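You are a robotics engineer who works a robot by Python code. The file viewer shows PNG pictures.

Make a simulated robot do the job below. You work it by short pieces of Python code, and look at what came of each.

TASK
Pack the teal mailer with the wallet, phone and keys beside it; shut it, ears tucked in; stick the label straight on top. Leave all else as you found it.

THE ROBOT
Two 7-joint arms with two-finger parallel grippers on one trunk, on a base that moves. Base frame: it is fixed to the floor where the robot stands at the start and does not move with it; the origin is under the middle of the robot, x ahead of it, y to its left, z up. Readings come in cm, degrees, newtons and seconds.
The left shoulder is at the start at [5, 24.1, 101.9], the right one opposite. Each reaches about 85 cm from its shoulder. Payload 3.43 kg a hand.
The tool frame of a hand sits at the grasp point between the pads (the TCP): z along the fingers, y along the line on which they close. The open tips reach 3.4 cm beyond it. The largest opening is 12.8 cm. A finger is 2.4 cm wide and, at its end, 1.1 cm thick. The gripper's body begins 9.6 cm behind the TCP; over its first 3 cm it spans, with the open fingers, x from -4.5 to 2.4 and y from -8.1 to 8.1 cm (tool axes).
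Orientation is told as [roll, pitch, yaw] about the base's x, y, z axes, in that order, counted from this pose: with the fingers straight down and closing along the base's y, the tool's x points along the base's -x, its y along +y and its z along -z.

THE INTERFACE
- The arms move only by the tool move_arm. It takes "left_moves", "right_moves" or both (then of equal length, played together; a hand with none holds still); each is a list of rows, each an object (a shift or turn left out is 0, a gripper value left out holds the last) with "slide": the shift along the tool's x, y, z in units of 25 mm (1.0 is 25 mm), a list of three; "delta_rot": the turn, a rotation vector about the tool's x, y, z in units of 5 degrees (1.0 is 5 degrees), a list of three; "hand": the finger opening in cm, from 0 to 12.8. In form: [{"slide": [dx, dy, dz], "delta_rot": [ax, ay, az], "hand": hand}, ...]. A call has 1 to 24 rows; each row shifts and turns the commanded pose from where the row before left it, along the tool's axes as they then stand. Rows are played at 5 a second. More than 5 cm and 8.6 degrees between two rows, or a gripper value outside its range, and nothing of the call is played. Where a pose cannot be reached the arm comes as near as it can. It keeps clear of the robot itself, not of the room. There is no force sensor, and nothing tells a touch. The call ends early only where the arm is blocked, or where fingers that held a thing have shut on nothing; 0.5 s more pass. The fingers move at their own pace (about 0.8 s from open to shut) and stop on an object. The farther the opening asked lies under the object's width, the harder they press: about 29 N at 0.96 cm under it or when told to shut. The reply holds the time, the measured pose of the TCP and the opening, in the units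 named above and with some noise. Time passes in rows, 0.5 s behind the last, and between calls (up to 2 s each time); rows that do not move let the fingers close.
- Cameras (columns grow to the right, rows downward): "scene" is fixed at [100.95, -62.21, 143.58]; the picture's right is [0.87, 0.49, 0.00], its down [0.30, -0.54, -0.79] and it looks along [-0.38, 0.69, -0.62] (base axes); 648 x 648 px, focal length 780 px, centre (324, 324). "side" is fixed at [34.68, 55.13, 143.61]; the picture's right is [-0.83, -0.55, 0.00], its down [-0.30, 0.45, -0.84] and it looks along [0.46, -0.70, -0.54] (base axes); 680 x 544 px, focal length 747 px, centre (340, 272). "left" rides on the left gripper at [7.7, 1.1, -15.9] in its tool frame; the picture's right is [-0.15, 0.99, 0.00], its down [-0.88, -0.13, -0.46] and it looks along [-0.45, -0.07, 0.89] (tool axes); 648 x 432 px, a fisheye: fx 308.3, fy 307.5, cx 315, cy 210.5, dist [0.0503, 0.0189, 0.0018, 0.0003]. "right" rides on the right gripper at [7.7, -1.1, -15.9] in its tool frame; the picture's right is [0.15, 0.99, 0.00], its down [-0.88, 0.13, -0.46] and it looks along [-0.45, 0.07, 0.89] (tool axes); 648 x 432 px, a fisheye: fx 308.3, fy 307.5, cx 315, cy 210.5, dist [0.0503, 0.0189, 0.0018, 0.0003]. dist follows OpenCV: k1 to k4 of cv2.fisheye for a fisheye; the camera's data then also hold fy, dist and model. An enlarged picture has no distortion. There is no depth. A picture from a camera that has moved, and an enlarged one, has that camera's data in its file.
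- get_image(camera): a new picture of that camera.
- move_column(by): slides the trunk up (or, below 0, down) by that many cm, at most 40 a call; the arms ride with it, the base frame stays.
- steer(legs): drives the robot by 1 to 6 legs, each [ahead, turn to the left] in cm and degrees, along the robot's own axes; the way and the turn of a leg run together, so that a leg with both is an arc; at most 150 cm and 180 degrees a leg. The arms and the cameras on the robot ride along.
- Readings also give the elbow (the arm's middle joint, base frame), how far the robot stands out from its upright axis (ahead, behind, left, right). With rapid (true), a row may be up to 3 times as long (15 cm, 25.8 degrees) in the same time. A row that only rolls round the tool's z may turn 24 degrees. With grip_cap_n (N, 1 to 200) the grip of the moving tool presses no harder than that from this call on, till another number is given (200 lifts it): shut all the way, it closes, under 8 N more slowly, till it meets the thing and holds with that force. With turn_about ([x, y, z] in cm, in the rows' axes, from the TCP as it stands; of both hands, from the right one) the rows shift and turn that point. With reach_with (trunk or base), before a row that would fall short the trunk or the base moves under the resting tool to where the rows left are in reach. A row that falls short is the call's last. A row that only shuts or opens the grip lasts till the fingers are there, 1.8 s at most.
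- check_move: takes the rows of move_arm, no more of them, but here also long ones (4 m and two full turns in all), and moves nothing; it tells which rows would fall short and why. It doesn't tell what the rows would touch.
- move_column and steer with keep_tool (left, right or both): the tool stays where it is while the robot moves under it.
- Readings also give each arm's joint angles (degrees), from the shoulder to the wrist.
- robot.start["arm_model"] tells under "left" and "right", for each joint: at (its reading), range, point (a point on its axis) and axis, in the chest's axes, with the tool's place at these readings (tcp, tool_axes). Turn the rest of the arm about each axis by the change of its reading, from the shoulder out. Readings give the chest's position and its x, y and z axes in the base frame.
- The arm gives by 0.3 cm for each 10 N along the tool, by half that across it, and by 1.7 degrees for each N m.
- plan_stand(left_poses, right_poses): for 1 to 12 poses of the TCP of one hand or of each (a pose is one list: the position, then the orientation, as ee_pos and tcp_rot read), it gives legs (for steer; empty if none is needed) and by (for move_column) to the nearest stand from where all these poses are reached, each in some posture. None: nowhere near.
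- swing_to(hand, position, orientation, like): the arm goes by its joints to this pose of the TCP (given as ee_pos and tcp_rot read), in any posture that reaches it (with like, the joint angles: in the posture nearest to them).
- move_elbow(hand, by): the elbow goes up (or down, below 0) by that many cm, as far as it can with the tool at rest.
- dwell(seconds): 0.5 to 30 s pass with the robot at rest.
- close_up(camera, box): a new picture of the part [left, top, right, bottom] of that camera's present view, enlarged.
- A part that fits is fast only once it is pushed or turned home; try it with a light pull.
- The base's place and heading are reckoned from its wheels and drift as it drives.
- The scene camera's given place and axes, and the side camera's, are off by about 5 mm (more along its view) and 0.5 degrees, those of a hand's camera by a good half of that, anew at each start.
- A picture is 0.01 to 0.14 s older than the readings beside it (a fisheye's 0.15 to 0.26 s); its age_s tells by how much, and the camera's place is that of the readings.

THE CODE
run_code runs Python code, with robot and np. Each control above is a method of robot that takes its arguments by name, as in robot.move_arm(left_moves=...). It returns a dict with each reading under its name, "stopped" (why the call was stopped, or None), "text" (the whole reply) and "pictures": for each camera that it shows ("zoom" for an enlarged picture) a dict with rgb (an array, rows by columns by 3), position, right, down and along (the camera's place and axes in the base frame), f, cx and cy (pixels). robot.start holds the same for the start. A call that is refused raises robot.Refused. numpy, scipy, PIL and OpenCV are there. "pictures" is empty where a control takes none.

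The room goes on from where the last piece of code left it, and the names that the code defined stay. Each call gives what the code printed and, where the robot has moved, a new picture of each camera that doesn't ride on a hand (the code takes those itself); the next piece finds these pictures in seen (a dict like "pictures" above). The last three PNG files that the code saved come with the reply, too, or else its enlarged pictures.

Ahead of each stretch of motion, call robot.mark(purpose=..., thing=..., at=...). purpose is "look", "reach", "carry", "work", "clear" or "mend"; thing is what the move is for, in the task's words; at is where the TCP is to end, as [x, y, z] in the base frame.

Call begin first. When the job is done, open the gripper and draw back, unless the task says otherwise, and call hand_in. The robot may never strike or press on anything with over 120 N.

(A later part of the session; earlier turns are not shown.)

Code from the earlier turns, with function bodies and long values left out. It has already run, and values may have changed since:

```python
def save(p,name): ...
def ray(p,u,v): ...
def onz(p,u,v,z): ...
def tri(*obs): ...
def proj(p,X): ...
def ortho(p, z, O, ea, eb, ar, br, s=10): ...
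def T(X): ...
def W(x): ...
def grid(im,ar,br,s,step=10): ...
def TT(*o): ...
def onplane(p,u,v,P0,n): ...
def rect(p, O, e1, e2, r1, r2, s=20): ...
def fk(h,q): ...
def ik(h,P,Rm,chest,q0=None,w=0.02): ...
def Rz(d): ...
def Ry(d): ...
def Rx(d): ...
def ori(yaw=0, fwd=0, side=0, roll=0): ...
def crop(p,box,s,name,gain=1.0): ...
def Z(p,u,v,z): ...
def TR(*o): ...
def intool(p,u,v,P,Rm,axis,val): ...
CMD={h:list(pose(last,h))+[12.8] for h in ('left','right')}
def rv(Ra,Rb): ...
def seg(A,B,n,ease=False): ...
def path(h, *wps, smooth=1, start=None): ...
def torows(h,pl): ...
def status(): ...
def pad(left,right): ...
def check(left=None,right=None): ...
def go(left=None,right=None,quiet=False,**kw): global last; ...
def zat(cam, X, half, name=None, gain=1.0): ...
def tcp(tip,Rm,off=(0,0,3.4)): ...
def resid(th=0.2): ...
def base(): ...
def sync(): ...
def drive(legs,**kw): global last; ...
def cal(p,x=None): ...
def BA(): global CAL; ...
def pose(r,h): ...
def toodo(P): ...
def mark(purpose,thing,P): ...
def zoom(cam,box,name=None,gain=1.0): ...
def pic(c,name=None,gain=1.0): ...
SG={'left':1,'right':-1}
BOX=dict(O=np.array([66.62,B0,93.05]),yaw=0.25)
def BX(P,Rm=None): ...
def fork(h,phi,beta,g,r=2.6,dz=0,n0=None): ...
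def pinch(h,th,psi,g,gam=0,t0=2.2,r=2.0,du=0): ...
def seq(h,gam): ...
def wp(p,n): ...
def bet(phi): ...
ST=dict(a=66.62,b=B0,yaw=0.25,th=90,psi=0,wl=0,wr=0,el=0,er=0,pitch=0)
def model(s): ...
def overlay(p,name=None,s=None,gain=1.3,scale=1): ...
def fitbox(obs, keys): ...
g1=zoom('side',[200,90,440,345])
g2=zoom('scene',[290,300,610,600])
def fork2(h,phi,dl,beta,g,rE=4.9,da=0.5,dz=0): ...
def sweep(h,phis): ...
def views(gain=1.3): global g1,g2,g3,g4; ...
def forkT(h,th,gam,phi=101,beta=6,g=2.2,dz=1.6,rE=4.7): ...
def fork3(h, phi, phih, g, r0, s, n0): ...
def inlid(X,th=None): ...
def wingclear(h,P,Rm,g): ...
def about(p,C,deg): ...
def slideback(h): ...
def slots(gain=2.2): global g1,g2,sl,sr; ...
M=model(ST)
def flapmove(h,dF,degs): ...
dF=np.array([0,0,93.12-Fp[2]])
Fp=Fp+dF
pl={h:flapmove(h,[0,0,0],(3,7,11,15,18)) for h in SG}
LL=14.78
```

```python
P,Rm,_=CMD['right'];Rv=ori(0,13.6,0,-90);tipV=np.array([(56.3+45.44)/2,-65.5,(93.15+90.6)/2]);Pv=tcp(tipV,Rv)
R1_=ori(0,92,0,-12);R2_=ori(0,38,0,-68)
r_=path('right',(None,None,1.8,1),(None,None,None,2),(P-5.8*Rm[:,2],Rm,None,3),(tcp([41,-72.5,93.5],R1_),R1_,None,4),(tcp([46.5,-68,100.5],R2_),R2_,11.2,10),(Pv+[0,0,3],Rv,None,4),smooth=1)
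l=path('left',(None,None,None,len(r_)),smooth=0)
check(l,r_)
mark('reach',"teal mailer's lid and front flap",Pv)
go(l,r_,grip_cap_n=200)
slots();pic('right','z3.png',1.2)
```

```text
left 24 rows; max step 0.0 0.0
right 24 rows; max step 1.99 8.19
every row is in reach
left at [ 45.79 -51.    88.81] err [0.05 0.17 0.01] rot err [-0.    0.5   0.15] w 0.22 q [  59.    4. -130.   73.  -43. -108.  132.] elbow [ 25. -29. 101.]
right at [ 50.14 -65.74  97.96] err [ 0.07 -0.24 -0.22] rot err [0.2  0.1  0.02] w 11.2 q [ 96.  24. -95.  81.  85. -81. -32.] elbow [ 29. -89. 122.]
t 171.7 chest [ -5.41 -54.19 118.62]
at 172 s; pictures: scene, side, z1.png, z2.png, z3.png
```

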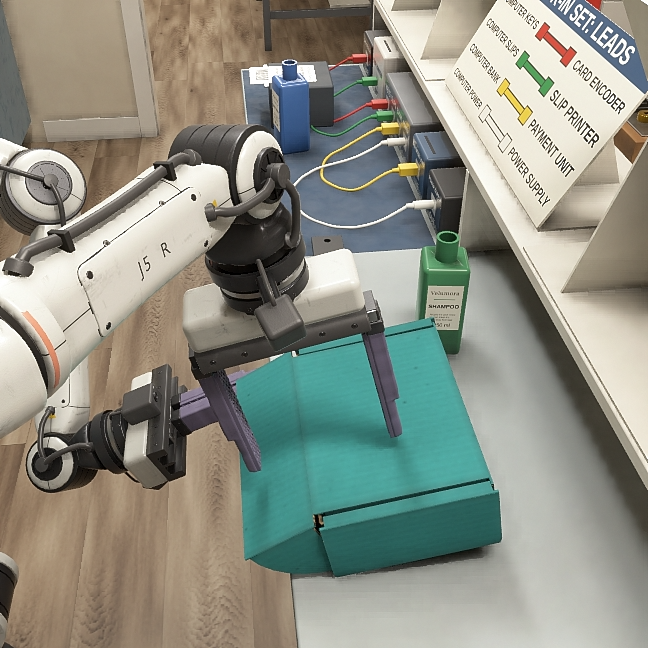

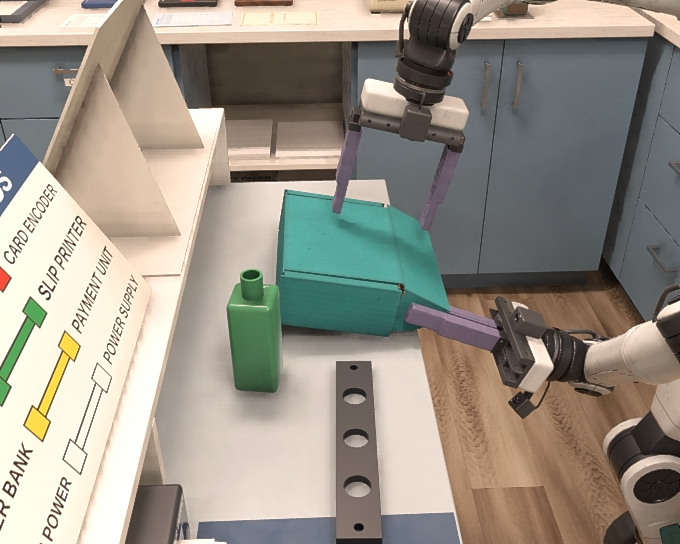

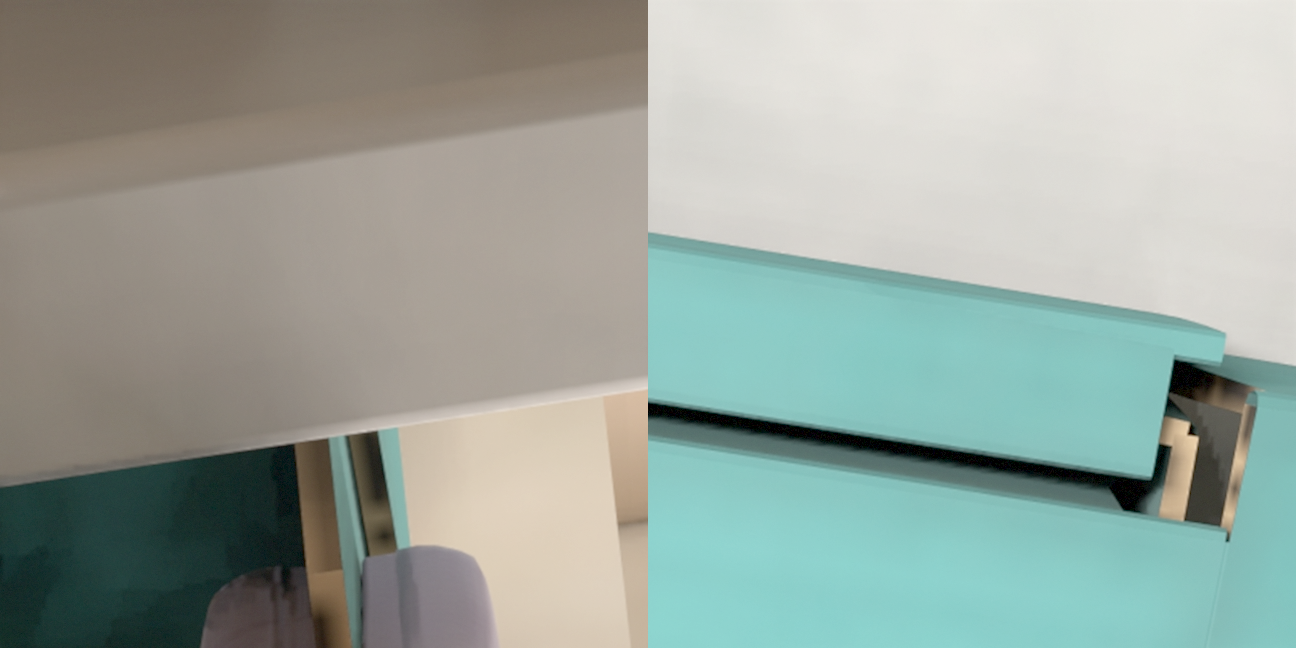

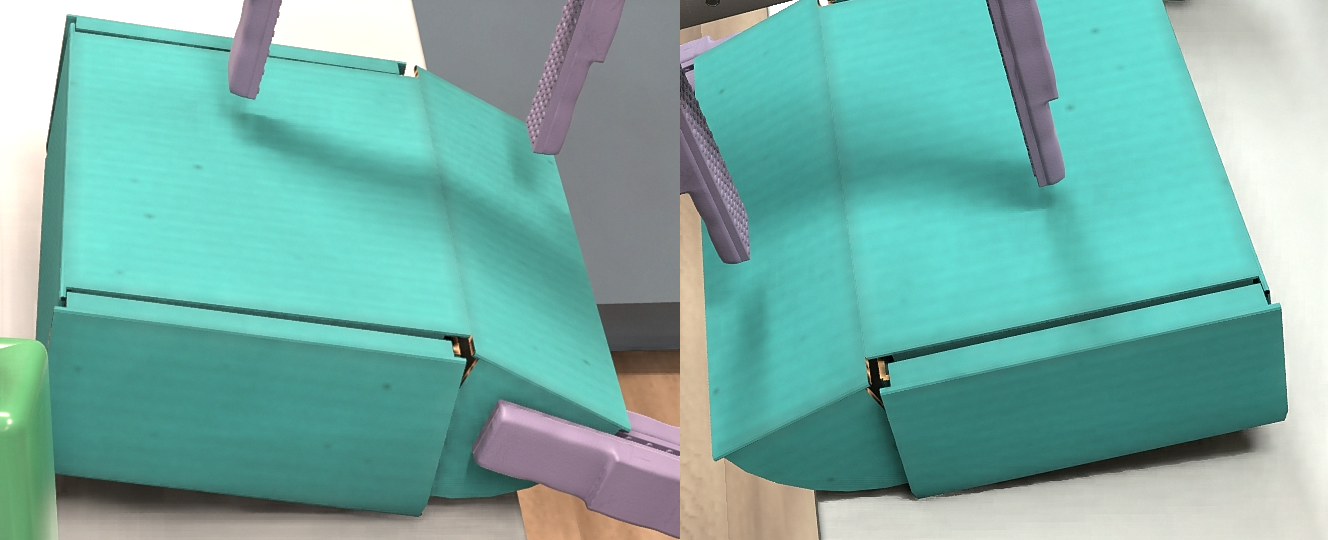

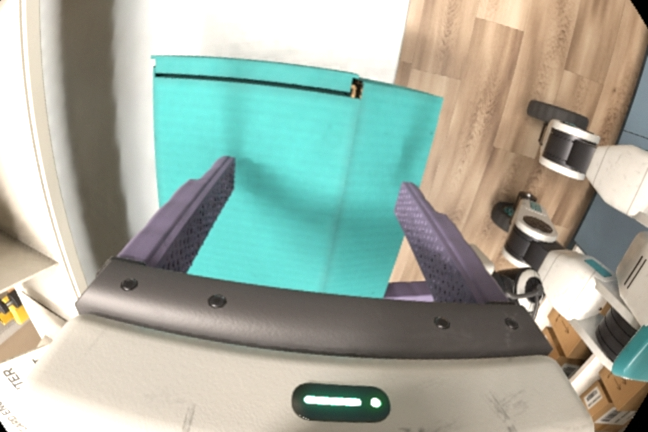

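```python
mark('work',"teal mailer's lid and front flap",Pv)
go(right=path('right',(Pv+[-0.1,0,1.5],None,None,2),(Pv+[-0.15,0,0.2],None,None,5),smooth=0))
slots();pic('right','z3.png',1.2)
```

```text
left at [ 45.79 -51.    88.76] err [ 0.05  0.17 -0.04] rot err [-0.01  0.9   0.15] w 0.22 q [  59.    4. -130.   74.  -42. -108.  132.] elbow [ 25. -30. 101.]
right at [ 50.25 -65.46  95.74] err [0.33 0.04 0.36] rot err [ 0.2  -0.7  -0.09] w 11.28 q [ 94.  24. -96.  82.  82. -78. -30.] elbow [ 29. -89. 120.]
t 173.4 chest [ -5.41 -54.19 118.62]
at 173 s; pictures: scene, side, z1.png, z2.png, z3.png
```

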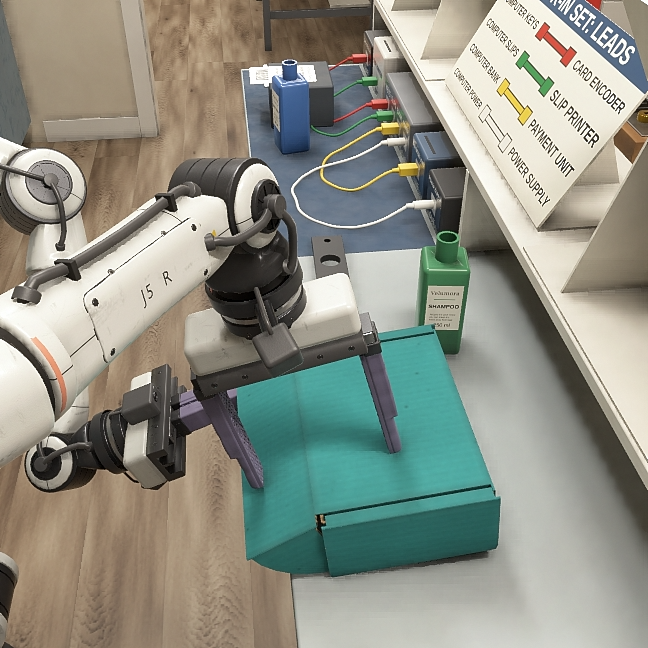

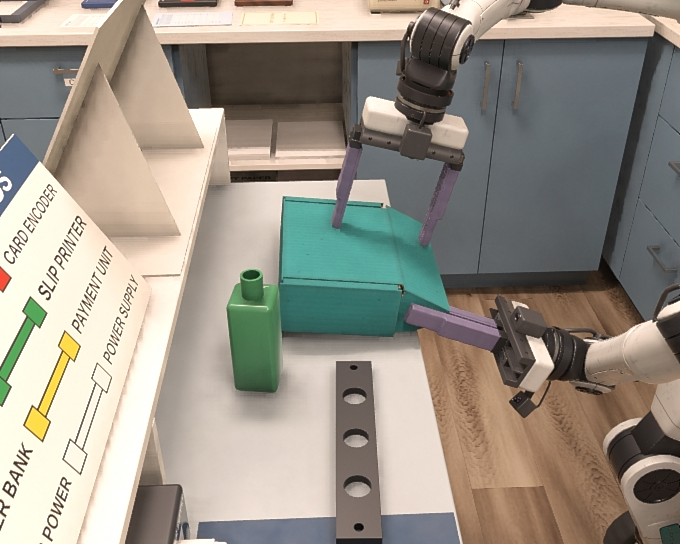

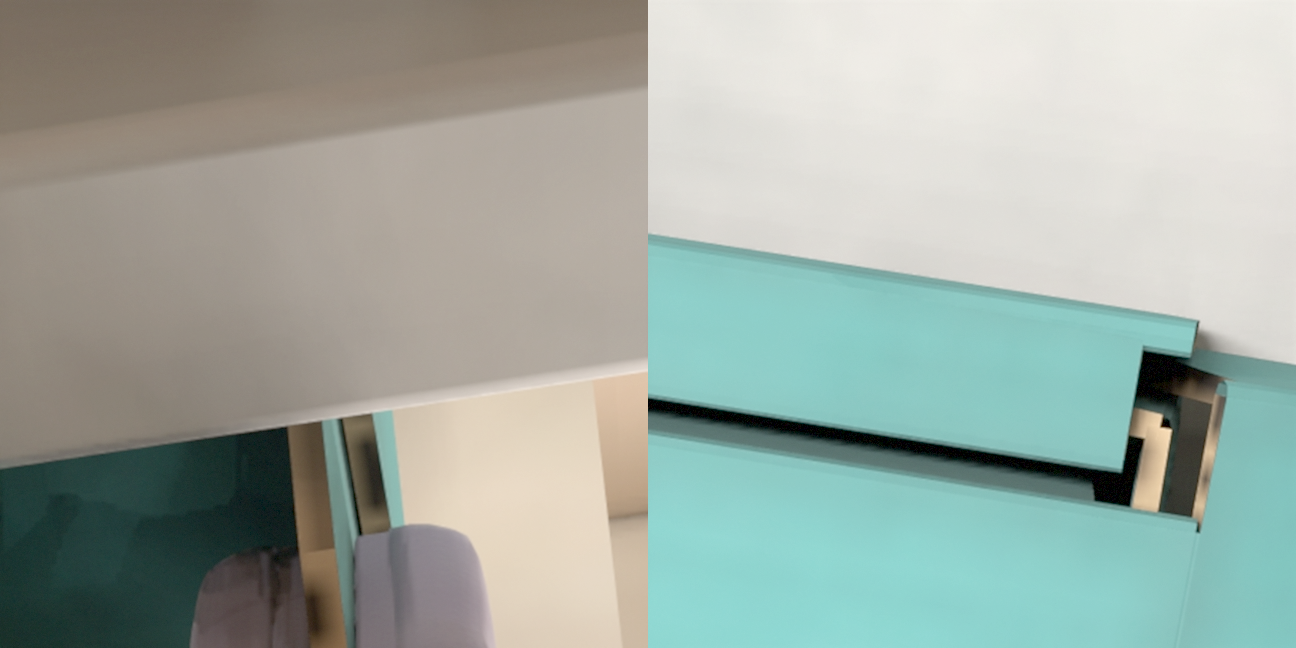

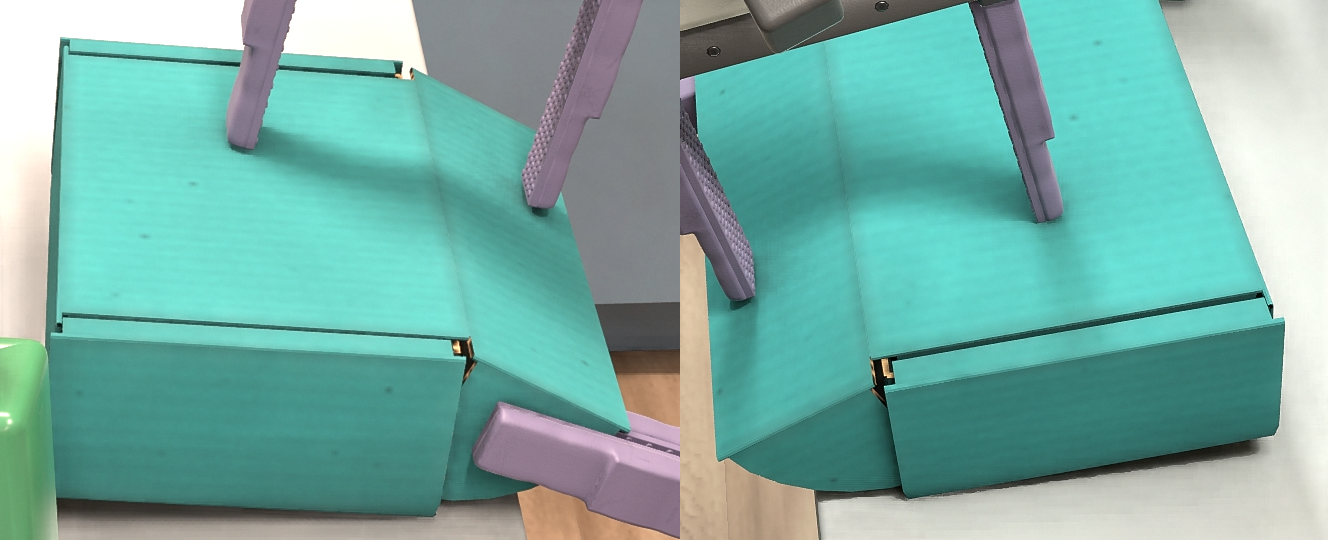

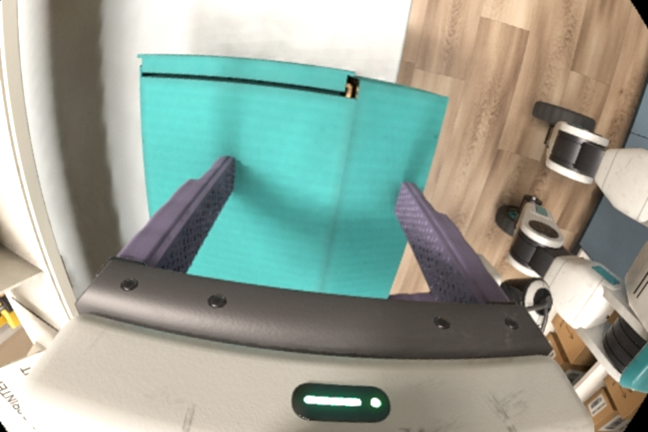

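```python
def pusher(psi,u=6,t=5.0,tilt=62,extra=0.0):
    k=np.radians(psi);ef=np.array([-np.cos(k),0,-np.sin(k)]);n=np.array([-np.sin(k),0,np.cos(k)]);Rm=ori(0,tilt)
    tip=np.array([-LL,u,0])+t*ef+n*(0.15+1.2*abs(Rm[:,0]@n)-extra)
    return [*BX(tcp(tip,Rm),Rm),0]
BOX.update(O=np.array([65.3,-61.55,93.05]),yaw=0.3)
P,Rm,_=CMD['left'];R1_=ori(0,92);pp=pusher(32,extra=-1.8)
l=path('left',(None,None,None,1),(None,None,1.8,1),(None,None,None,2),(P-5.8*Rm[:,2],Rm,None,3),(tcp([41,-52,92.5],R1_),R1_,0,4),wp(pp,5),smooth=1)
Pr=CMD['right'][0]
r_=path('right',(Pr+[0,0,-0.2],None,None,1),(None,None,None,4),(Pr+[0.8,0,-0.45],None,None,5),smooth=0)
check(l,r_)
mark('work',"teal mailer's front flap",pp[0])
go(l,r_)
ST.update(a=65.3,yaw=0.3);slots();pic('right','z1.png',1.2)
```

```text
left 16 rows; max step 1.93 6.0
right 16 rows; max step 0.2 0.0
every row is in reach
left at [ 41.83 -55.56  94.27] err [-0.07  0.11  0.11] rot err [-0.    0.1  -0.08] w 0.0 q [ 49.  12. -80. 114. -10. -99.  78.] elbow [ 23. -25.  99.]
right at [ 50.85 -65.53  95.35] err [ 0.13 -0.03  0.42] rot err [0.2  0.7  0.02] w 11.19 q [ 94.  23. -96.  78.  83. -79. -33.] elbow [ 29. -88. 120.]
t 177.8 chest [ -5.58 -54.22 118.5 ]
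at 178 s; pictures: scene, side, z2.png, z3.png, z1.png
```

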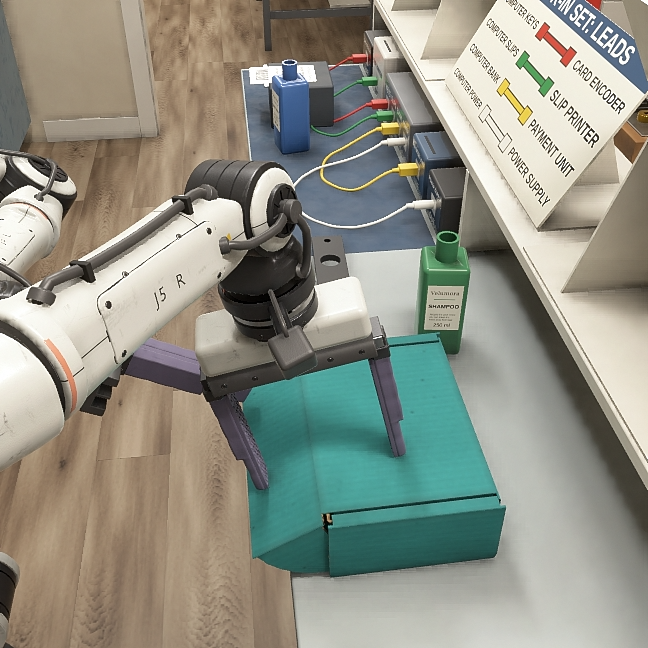

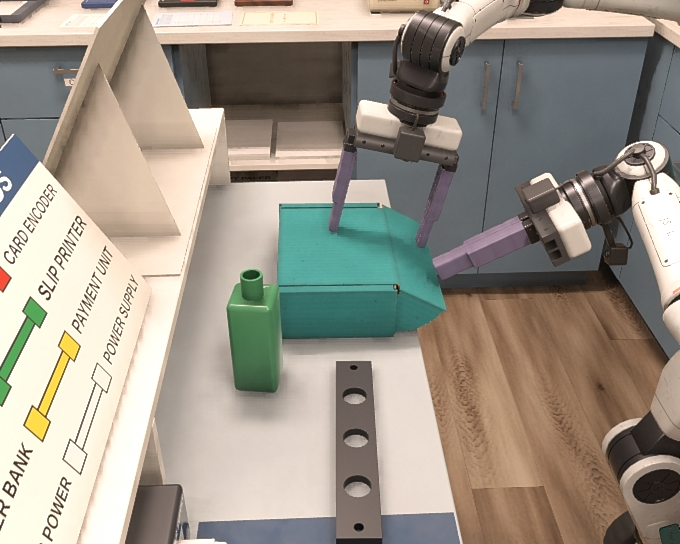

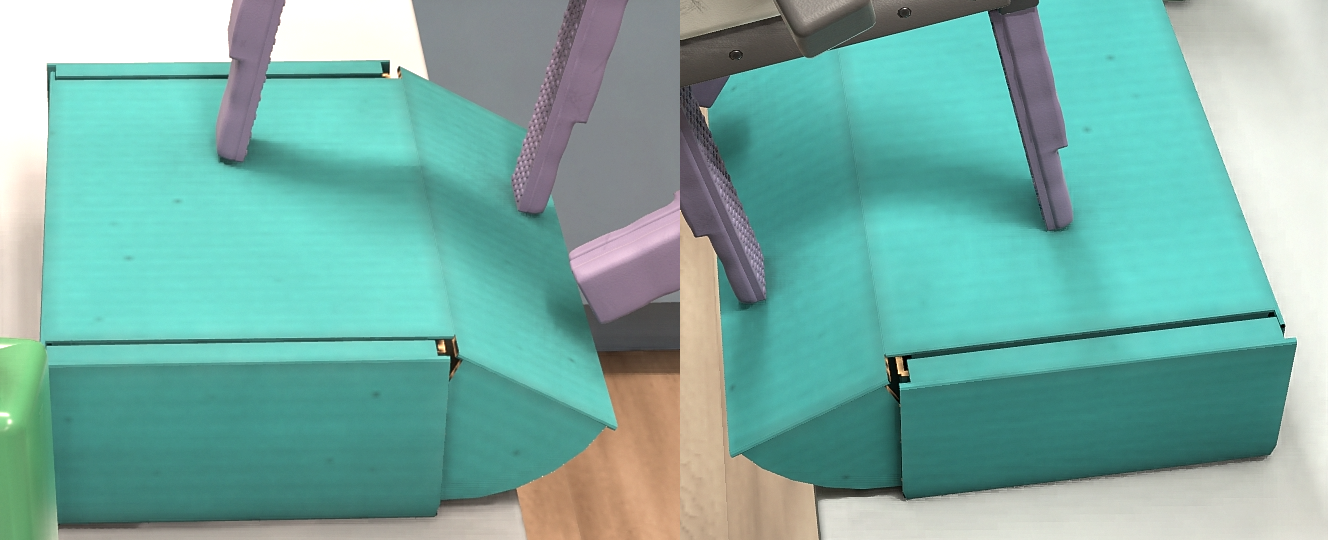

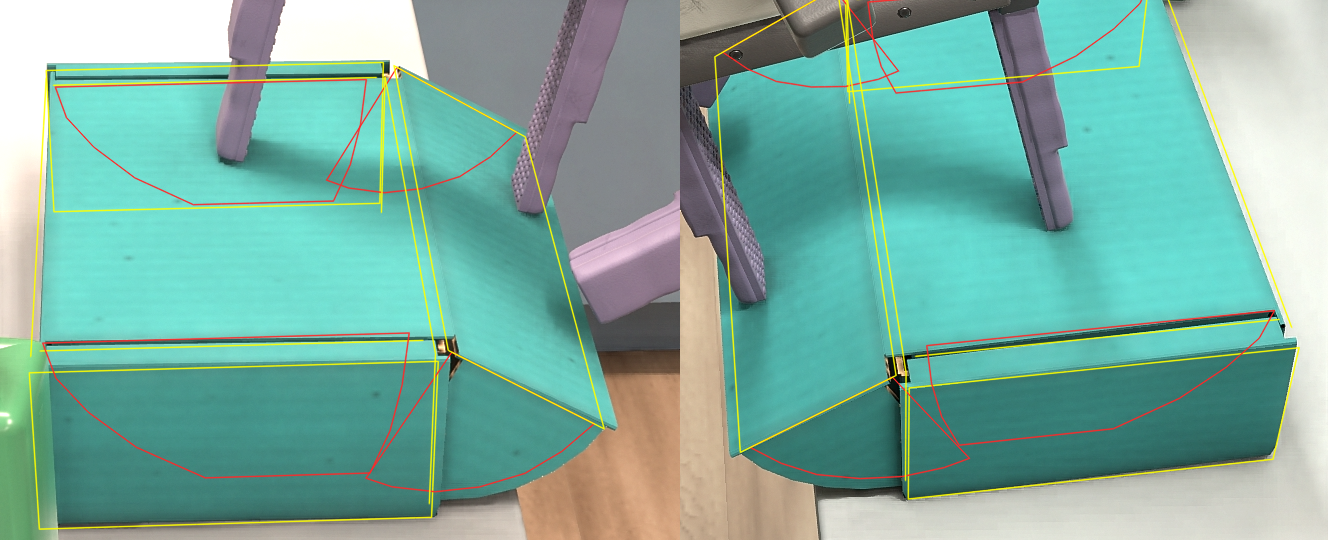

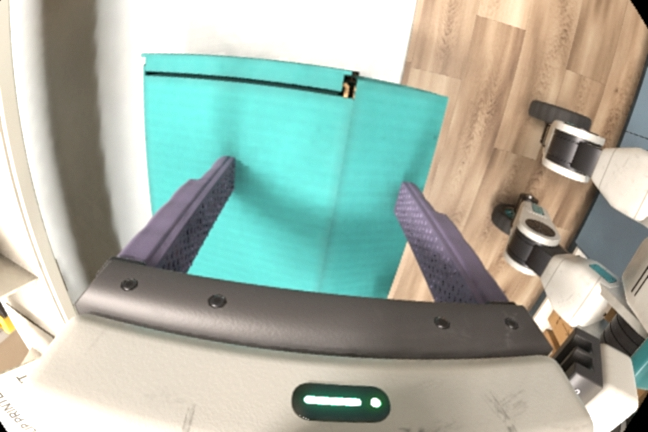

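```python
BOX.update(O=np.array([65.05,-61.65,93.05]),yaw=0.4);ST.update(a=65.15,b=-61.65,yaw=0.4)
l=path('left',wp(pusher(32),2),smooth=0)+[pusher(p) for p in (36,41,47,53,59,65,70)]
r_=path('right',(None,None,None,2),(CMD['right'][0]+[0.1,0,-0.2],None,None,2),smooth=0)
check(l,r_)
mark('work',"teal mailer's front flap and ears",pusher(90)[0])
go(l,r_)
ST.update(psi=70);slots();pic('left','z1.png',1.5)
```

```text
left 9 rows; max step 0.84 0.05
right 9 rows; max step 0.11 0.0
every row is in reach
left at [ 44.94 -55.76  90.42] err [-0.28  0.03  0.36] rot err [-0.18 -0.7  -0.04] w 0.0 q [ 48.  13. -81. 105. -12. -90.  81.] elbow [ 22. -25.  98.]
right at [ 50.91 -65.55  94.92] err [ 0.09 -0.05  0.19] rot err [ 0.2  -0.7  -0.19] w 11.23 q [ 93.  23. -96.  79.  82. -78. -32.] elbow [ 29. -88. 120.]
t 179.8 chest [ -5.59 -54.16 118.54]
at 180 s; pictures: scene, side, z2.png, z3.png, z1.png
```

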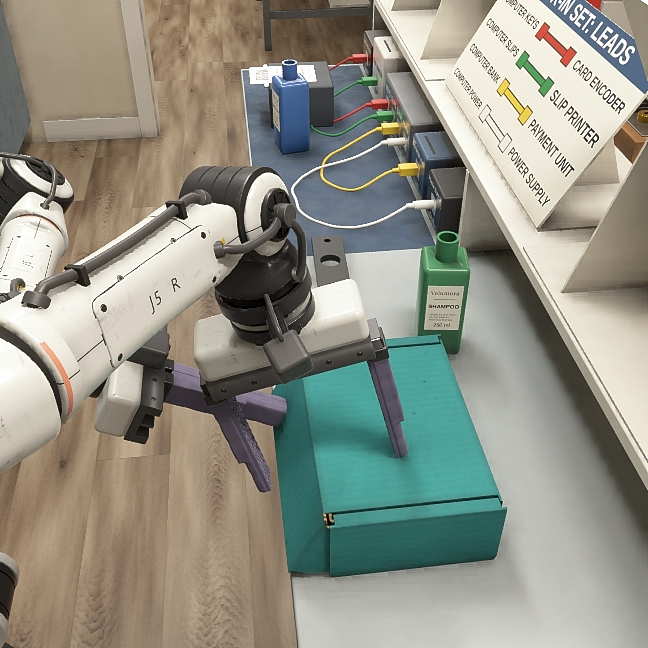

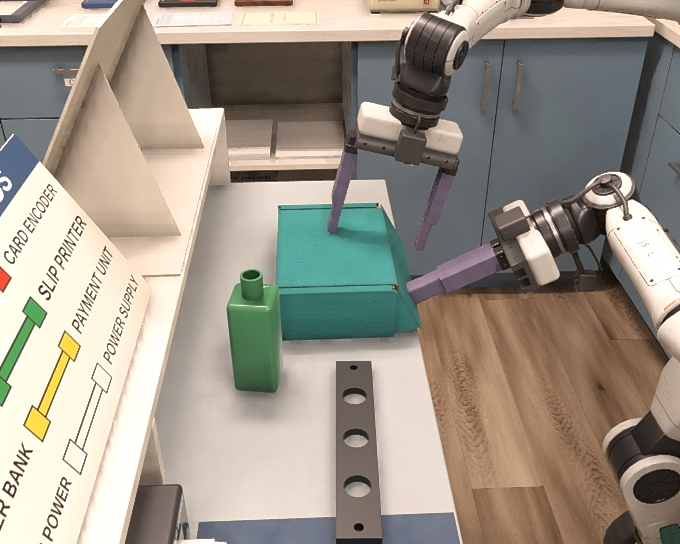

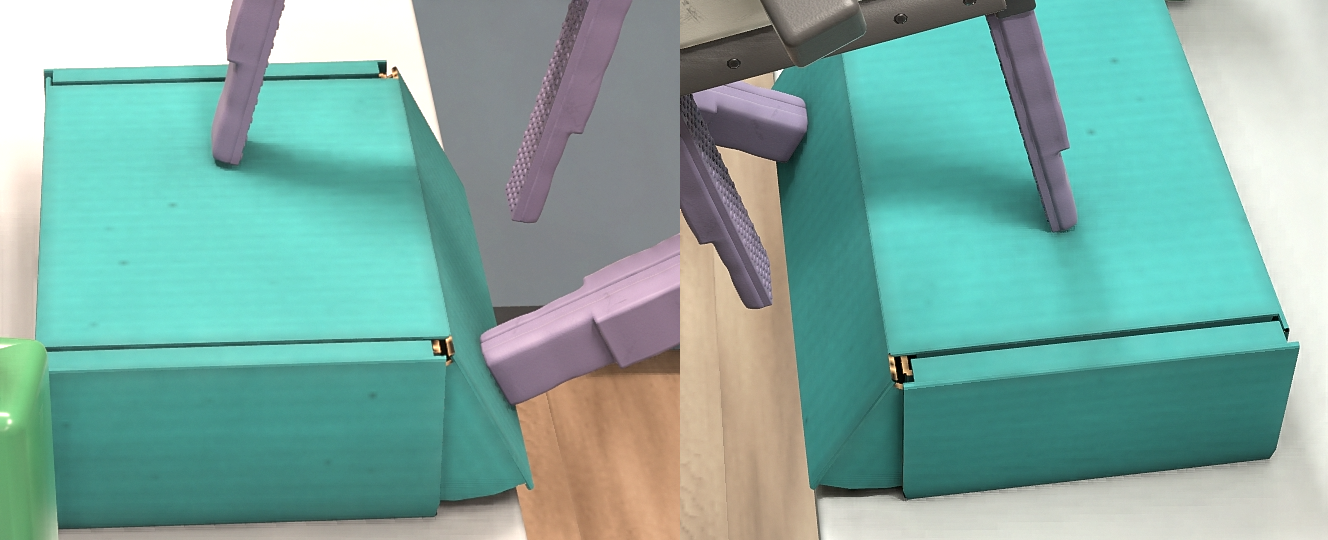

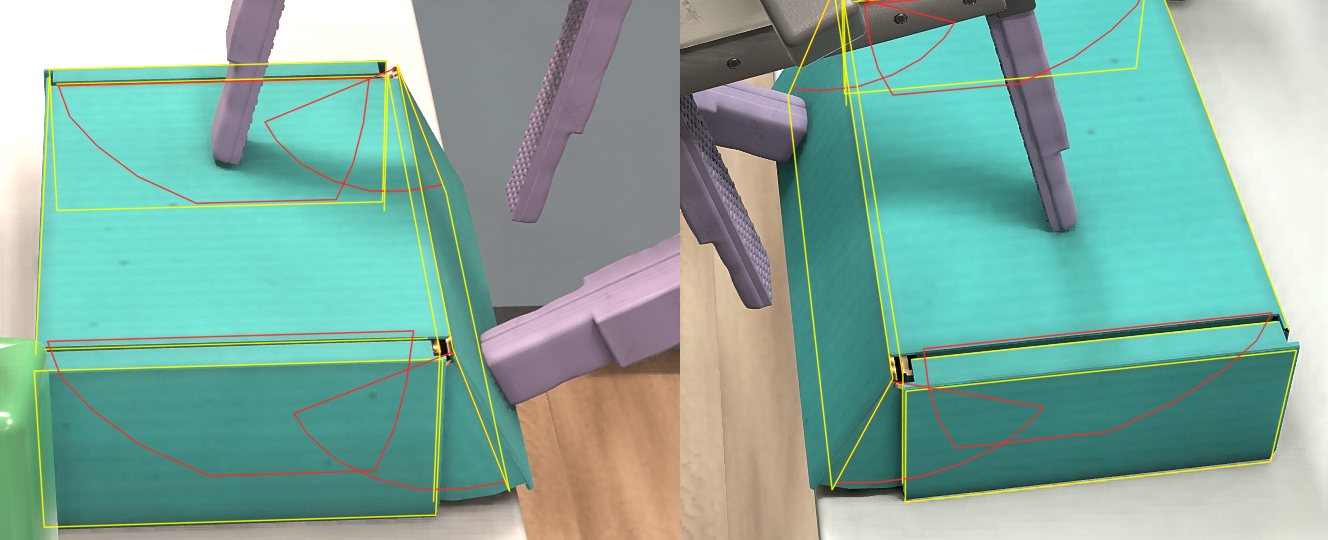

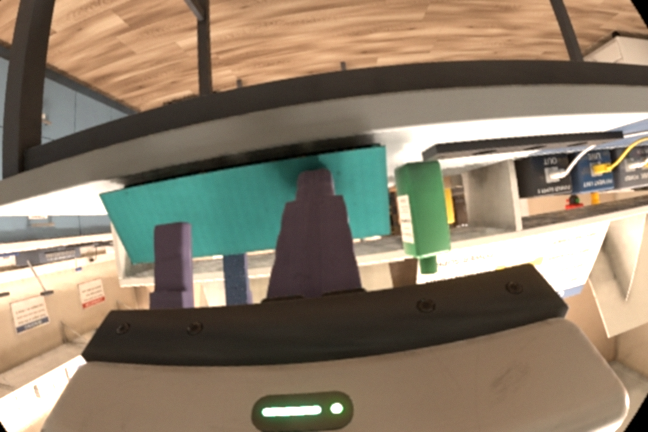

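```python
l=[pusher(p,extra=e,t=5.1) for p,e in ((73,0.1),(77,0.25),(81,0.4),(85,0.55),(88,0.65),(90,0.75),(90,0.8))]
r_=path('right',(CMD['right'][0]+[0,0,-0.3],None,None,2),smooth=0)
mark('work',"teal mailer's front flap and ears",l[-1][0])
go(l,r_)
ST.update(psi=90);slots();zat('right',[50.6,-72,93],3,'z1.png',1.2)
```

```text
left at [ 46.78 -55.77  89.92] err [-0.53  0.    0.37] rot err [-0.18 -0.7  -0.14] w 0.0 q [ 49.  12. -80. 101. -12. -86.  81.] elbow [ 23. -25.  98.]
right at [ 51.16 -65.65  94.91] err [ 0.34 -0.15  0.48] rot err [ 0.19 -1.6  -0.49] w 11.3 q [ 93.  23. -97.  80.  81. -77. -31.] elbow [ 29. -88. 120.]
t 181.5 chest [ -5.6  -54.17 118.54]
at 182 s; pictures: scene, side, z2.png, z3.png, z1.png
```

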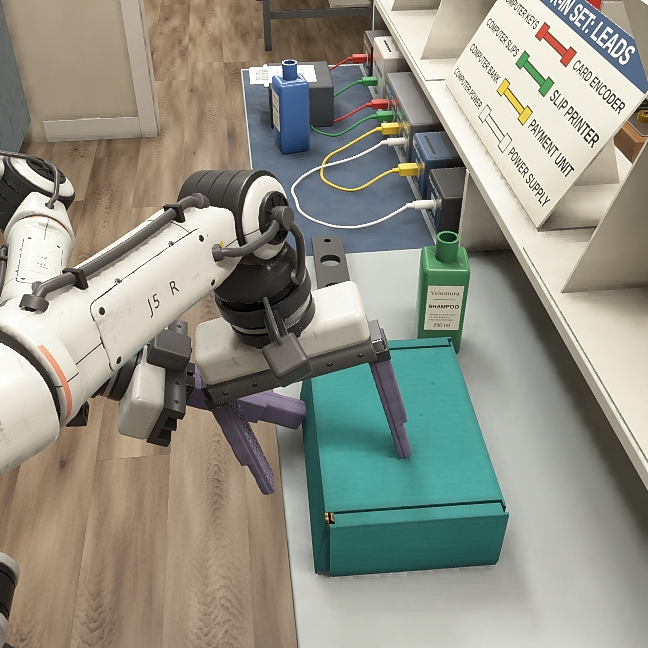

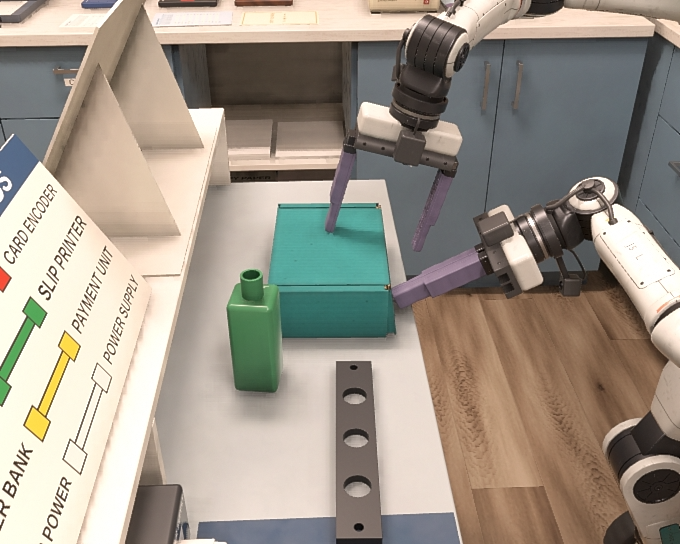

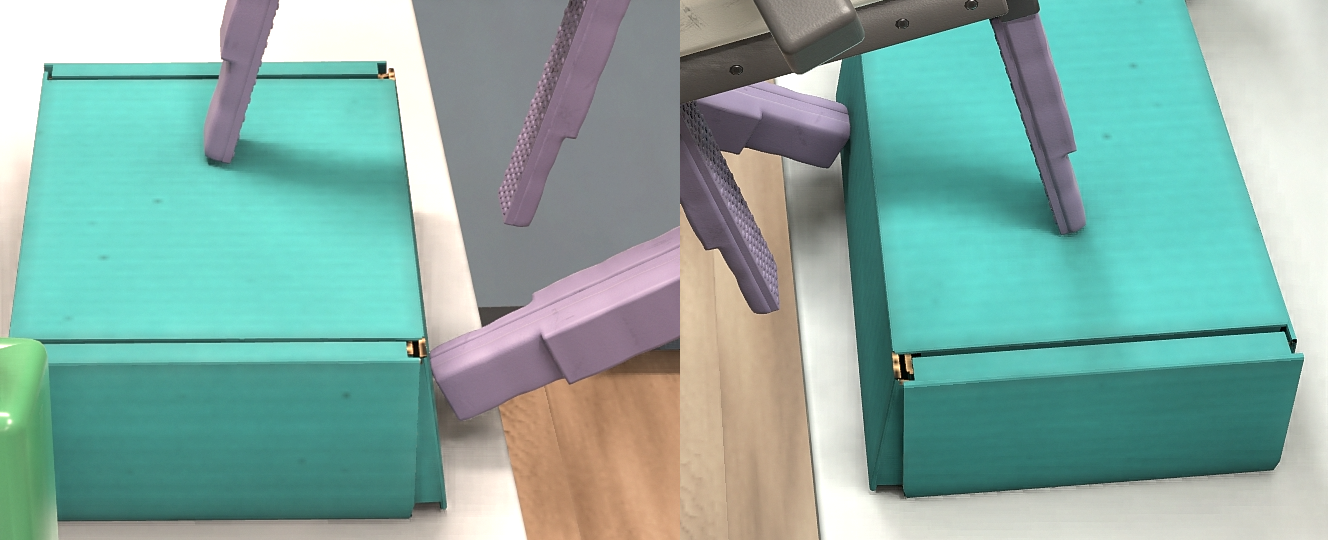

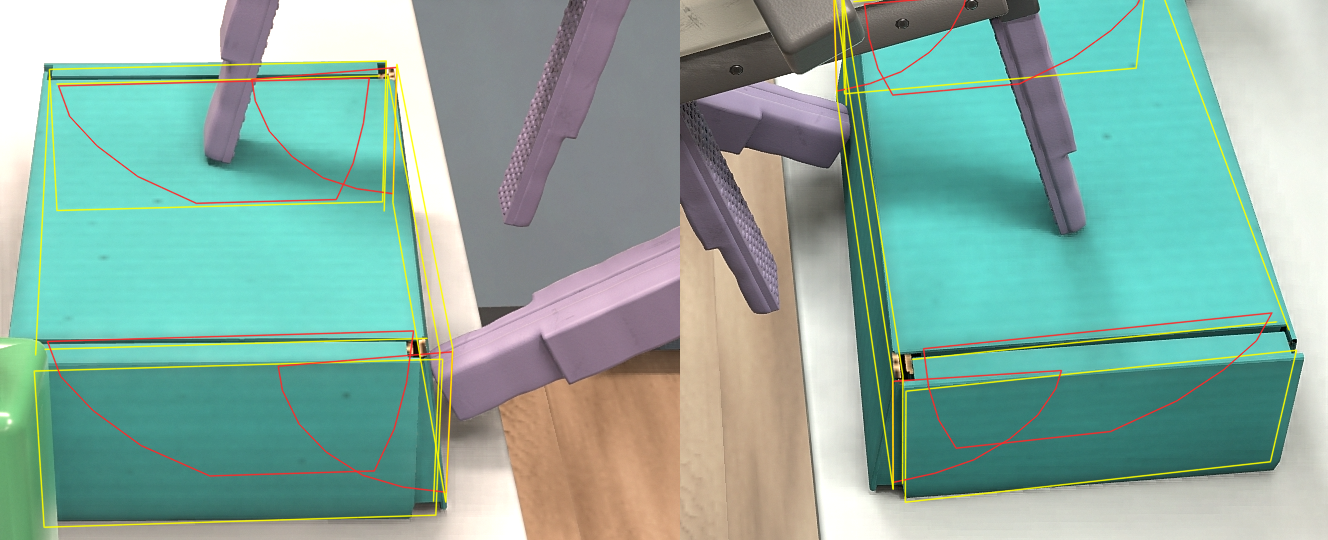

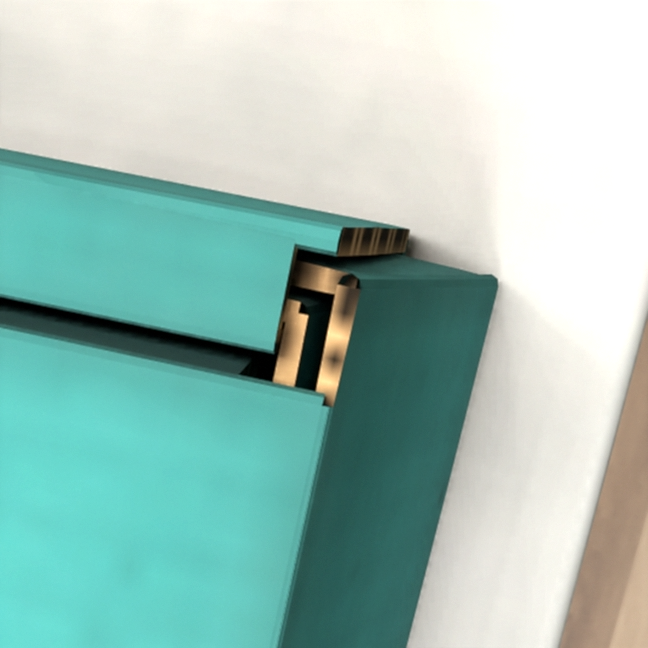

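```python
fitbox([(g1,418,361,'sidel',0),(g1,412,516,'sidel',3),(g1,44,65,'sider',1),(g1,386,62,'sider',0),(g2,224,440,'sider',0),(g2,224,551,'sider',3),(g2,623,409,'sider',1),(g2,595,523,'sider',2),(g1,444,510,'flap',1),(g2,191,545,'flap',2)],['a','b','yaw','psi'])
BOX.update(O=np.array([ST['a']-0.1,ST['b'],93.05]),yaw=ST['yaw'])
l=path('left',(CMD['left'][0]+[-1.2,0,0.1],None,None,2),wp(pusher(ST['psi'],u=-0.3,t=5.55,tilt=76,extra=-0.7),5),smooth=1)
check(l)
mark('work',"teal mailer's front flap and ears",l[-1][0])
go(l)
slots();zat('right',[50.6,-72,93],3,'z1.png',1.2)
```

```text
{'a': 65.62, 'b': -62.01, 'yaw': -1.67, 'th': 0.0, 'psi': 82.97, 'wl': 88, 'wr': 88, 'el': 90, 'er': 90, 'pitch': 0} res [0.03 0.07 0.16 0.06 0.1  0.08 0.14 0.04 0.24 0.24]
left 7 rows; max step 1.22 2.83
every row is in reach
left at [ 45.67 -61.7   88.42] err [-0.1   0.03 -0.07] rot err [ 0.17 -0.01  0.16] w 0.0 q [ 46.   3. -90.  89. -30. -84.  91.] elbow [ 22. -30.  97.]
right at [ 51.14 -65.65  94.92] err [ 0.32 -0.15  0.49] rot err [ 0.19 -1.6  -0.49] w 11.28 q [ 93.  23. -97.  80.  81. -77. -30.] elbow [ 29. -89. 120.]
t 183.4 chest [ -5.48 -54.24 118.56]
at 183 s; pictures: scene, side, z2.png, z3.png, z1.png
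```

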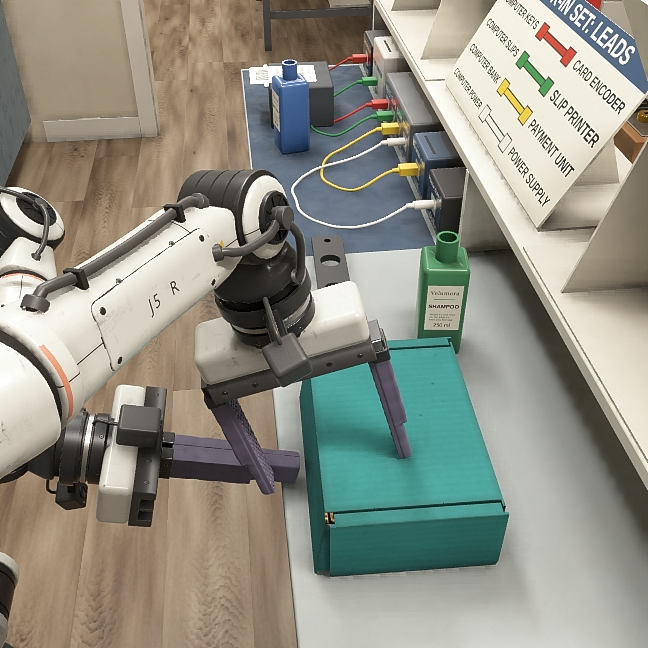

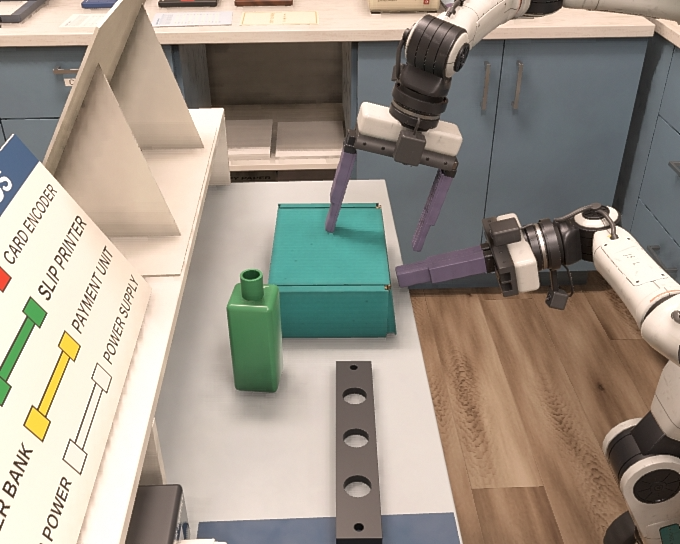

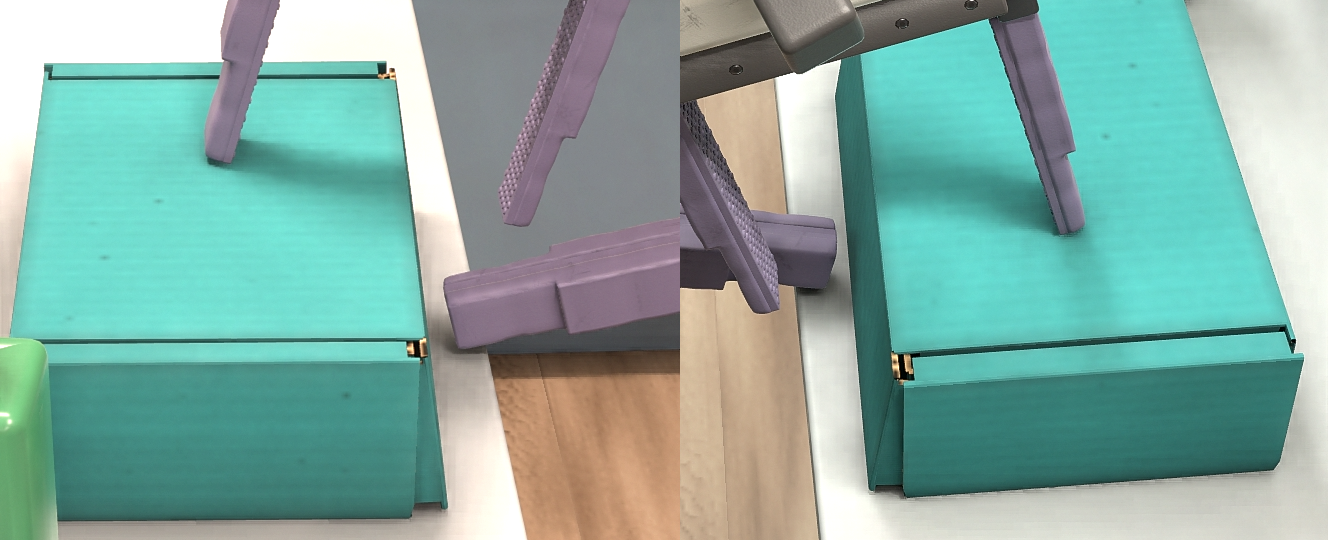

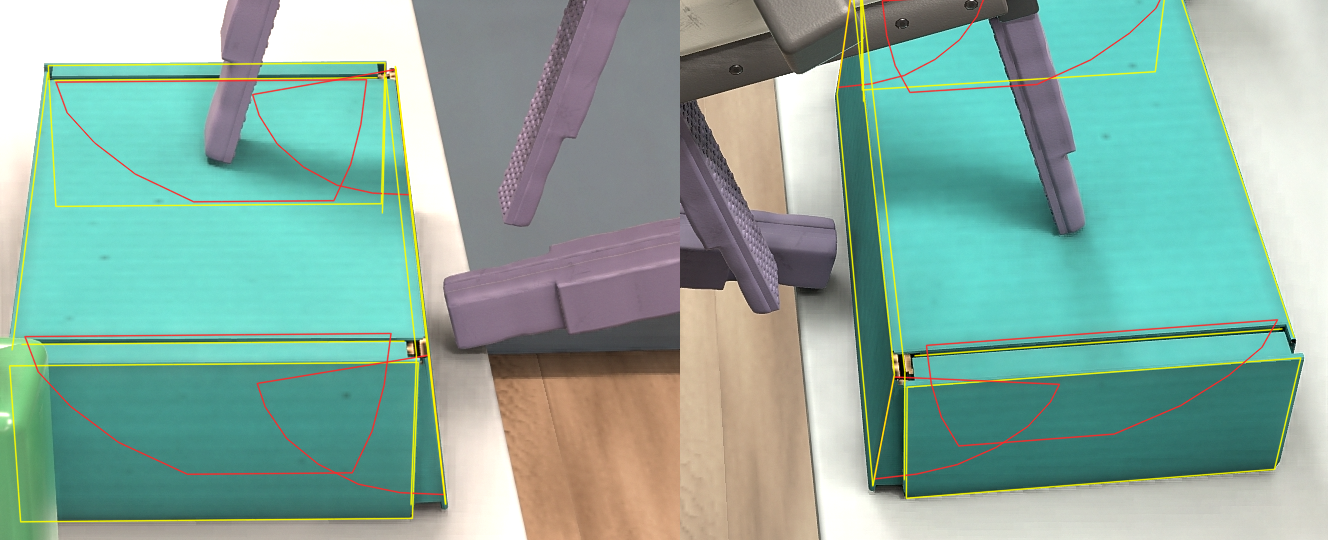

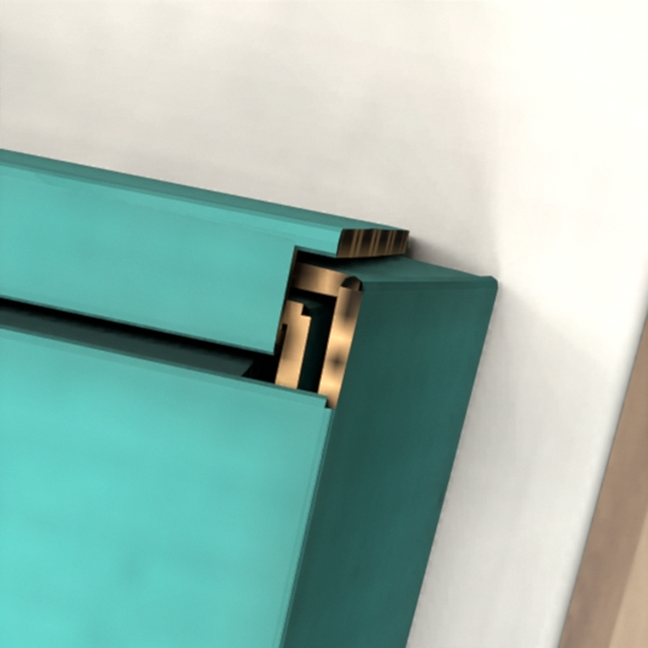

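```python
l=path('left',wp(pusher(83,u=-1.2,t=5.55,tilt=76,extra=0.1),2),wp(pusher(91,u=-1.2,t=5.55,tilt=76,extra=0.75),5),smooth=0)
mark('work',"teal mailer's front flap and ears",l[-1][0])
go(l)
ST.update(psi=91);slots();zat('right',[50.6,-72,93],3,'z1.png',1.2)
```

```text
left at [ 47.38 -62.64  88.35] err [-0.41  0.05  0.02] rot err [ 0.06  0.4  -0.02] w 0.0 q [ 46.   1. -89.  84. -29. -81.  91.] elbow [ 22. -31.  97.]
right at [ 51.19 -65.62  94.93] err [ 0.37 -0.12  0.5 ] rot err [ 0.19 -1.7  -0.39] w 11.32 q [ 93.  23. -96.  80.  81. -77. -31.] elbow [ 29. -89. 120.]
t 185.1 chest [ -5.52 -54.22 118.56]
at 185 s; pictures: scene, side, z2.png, z3.png, z1.png
```

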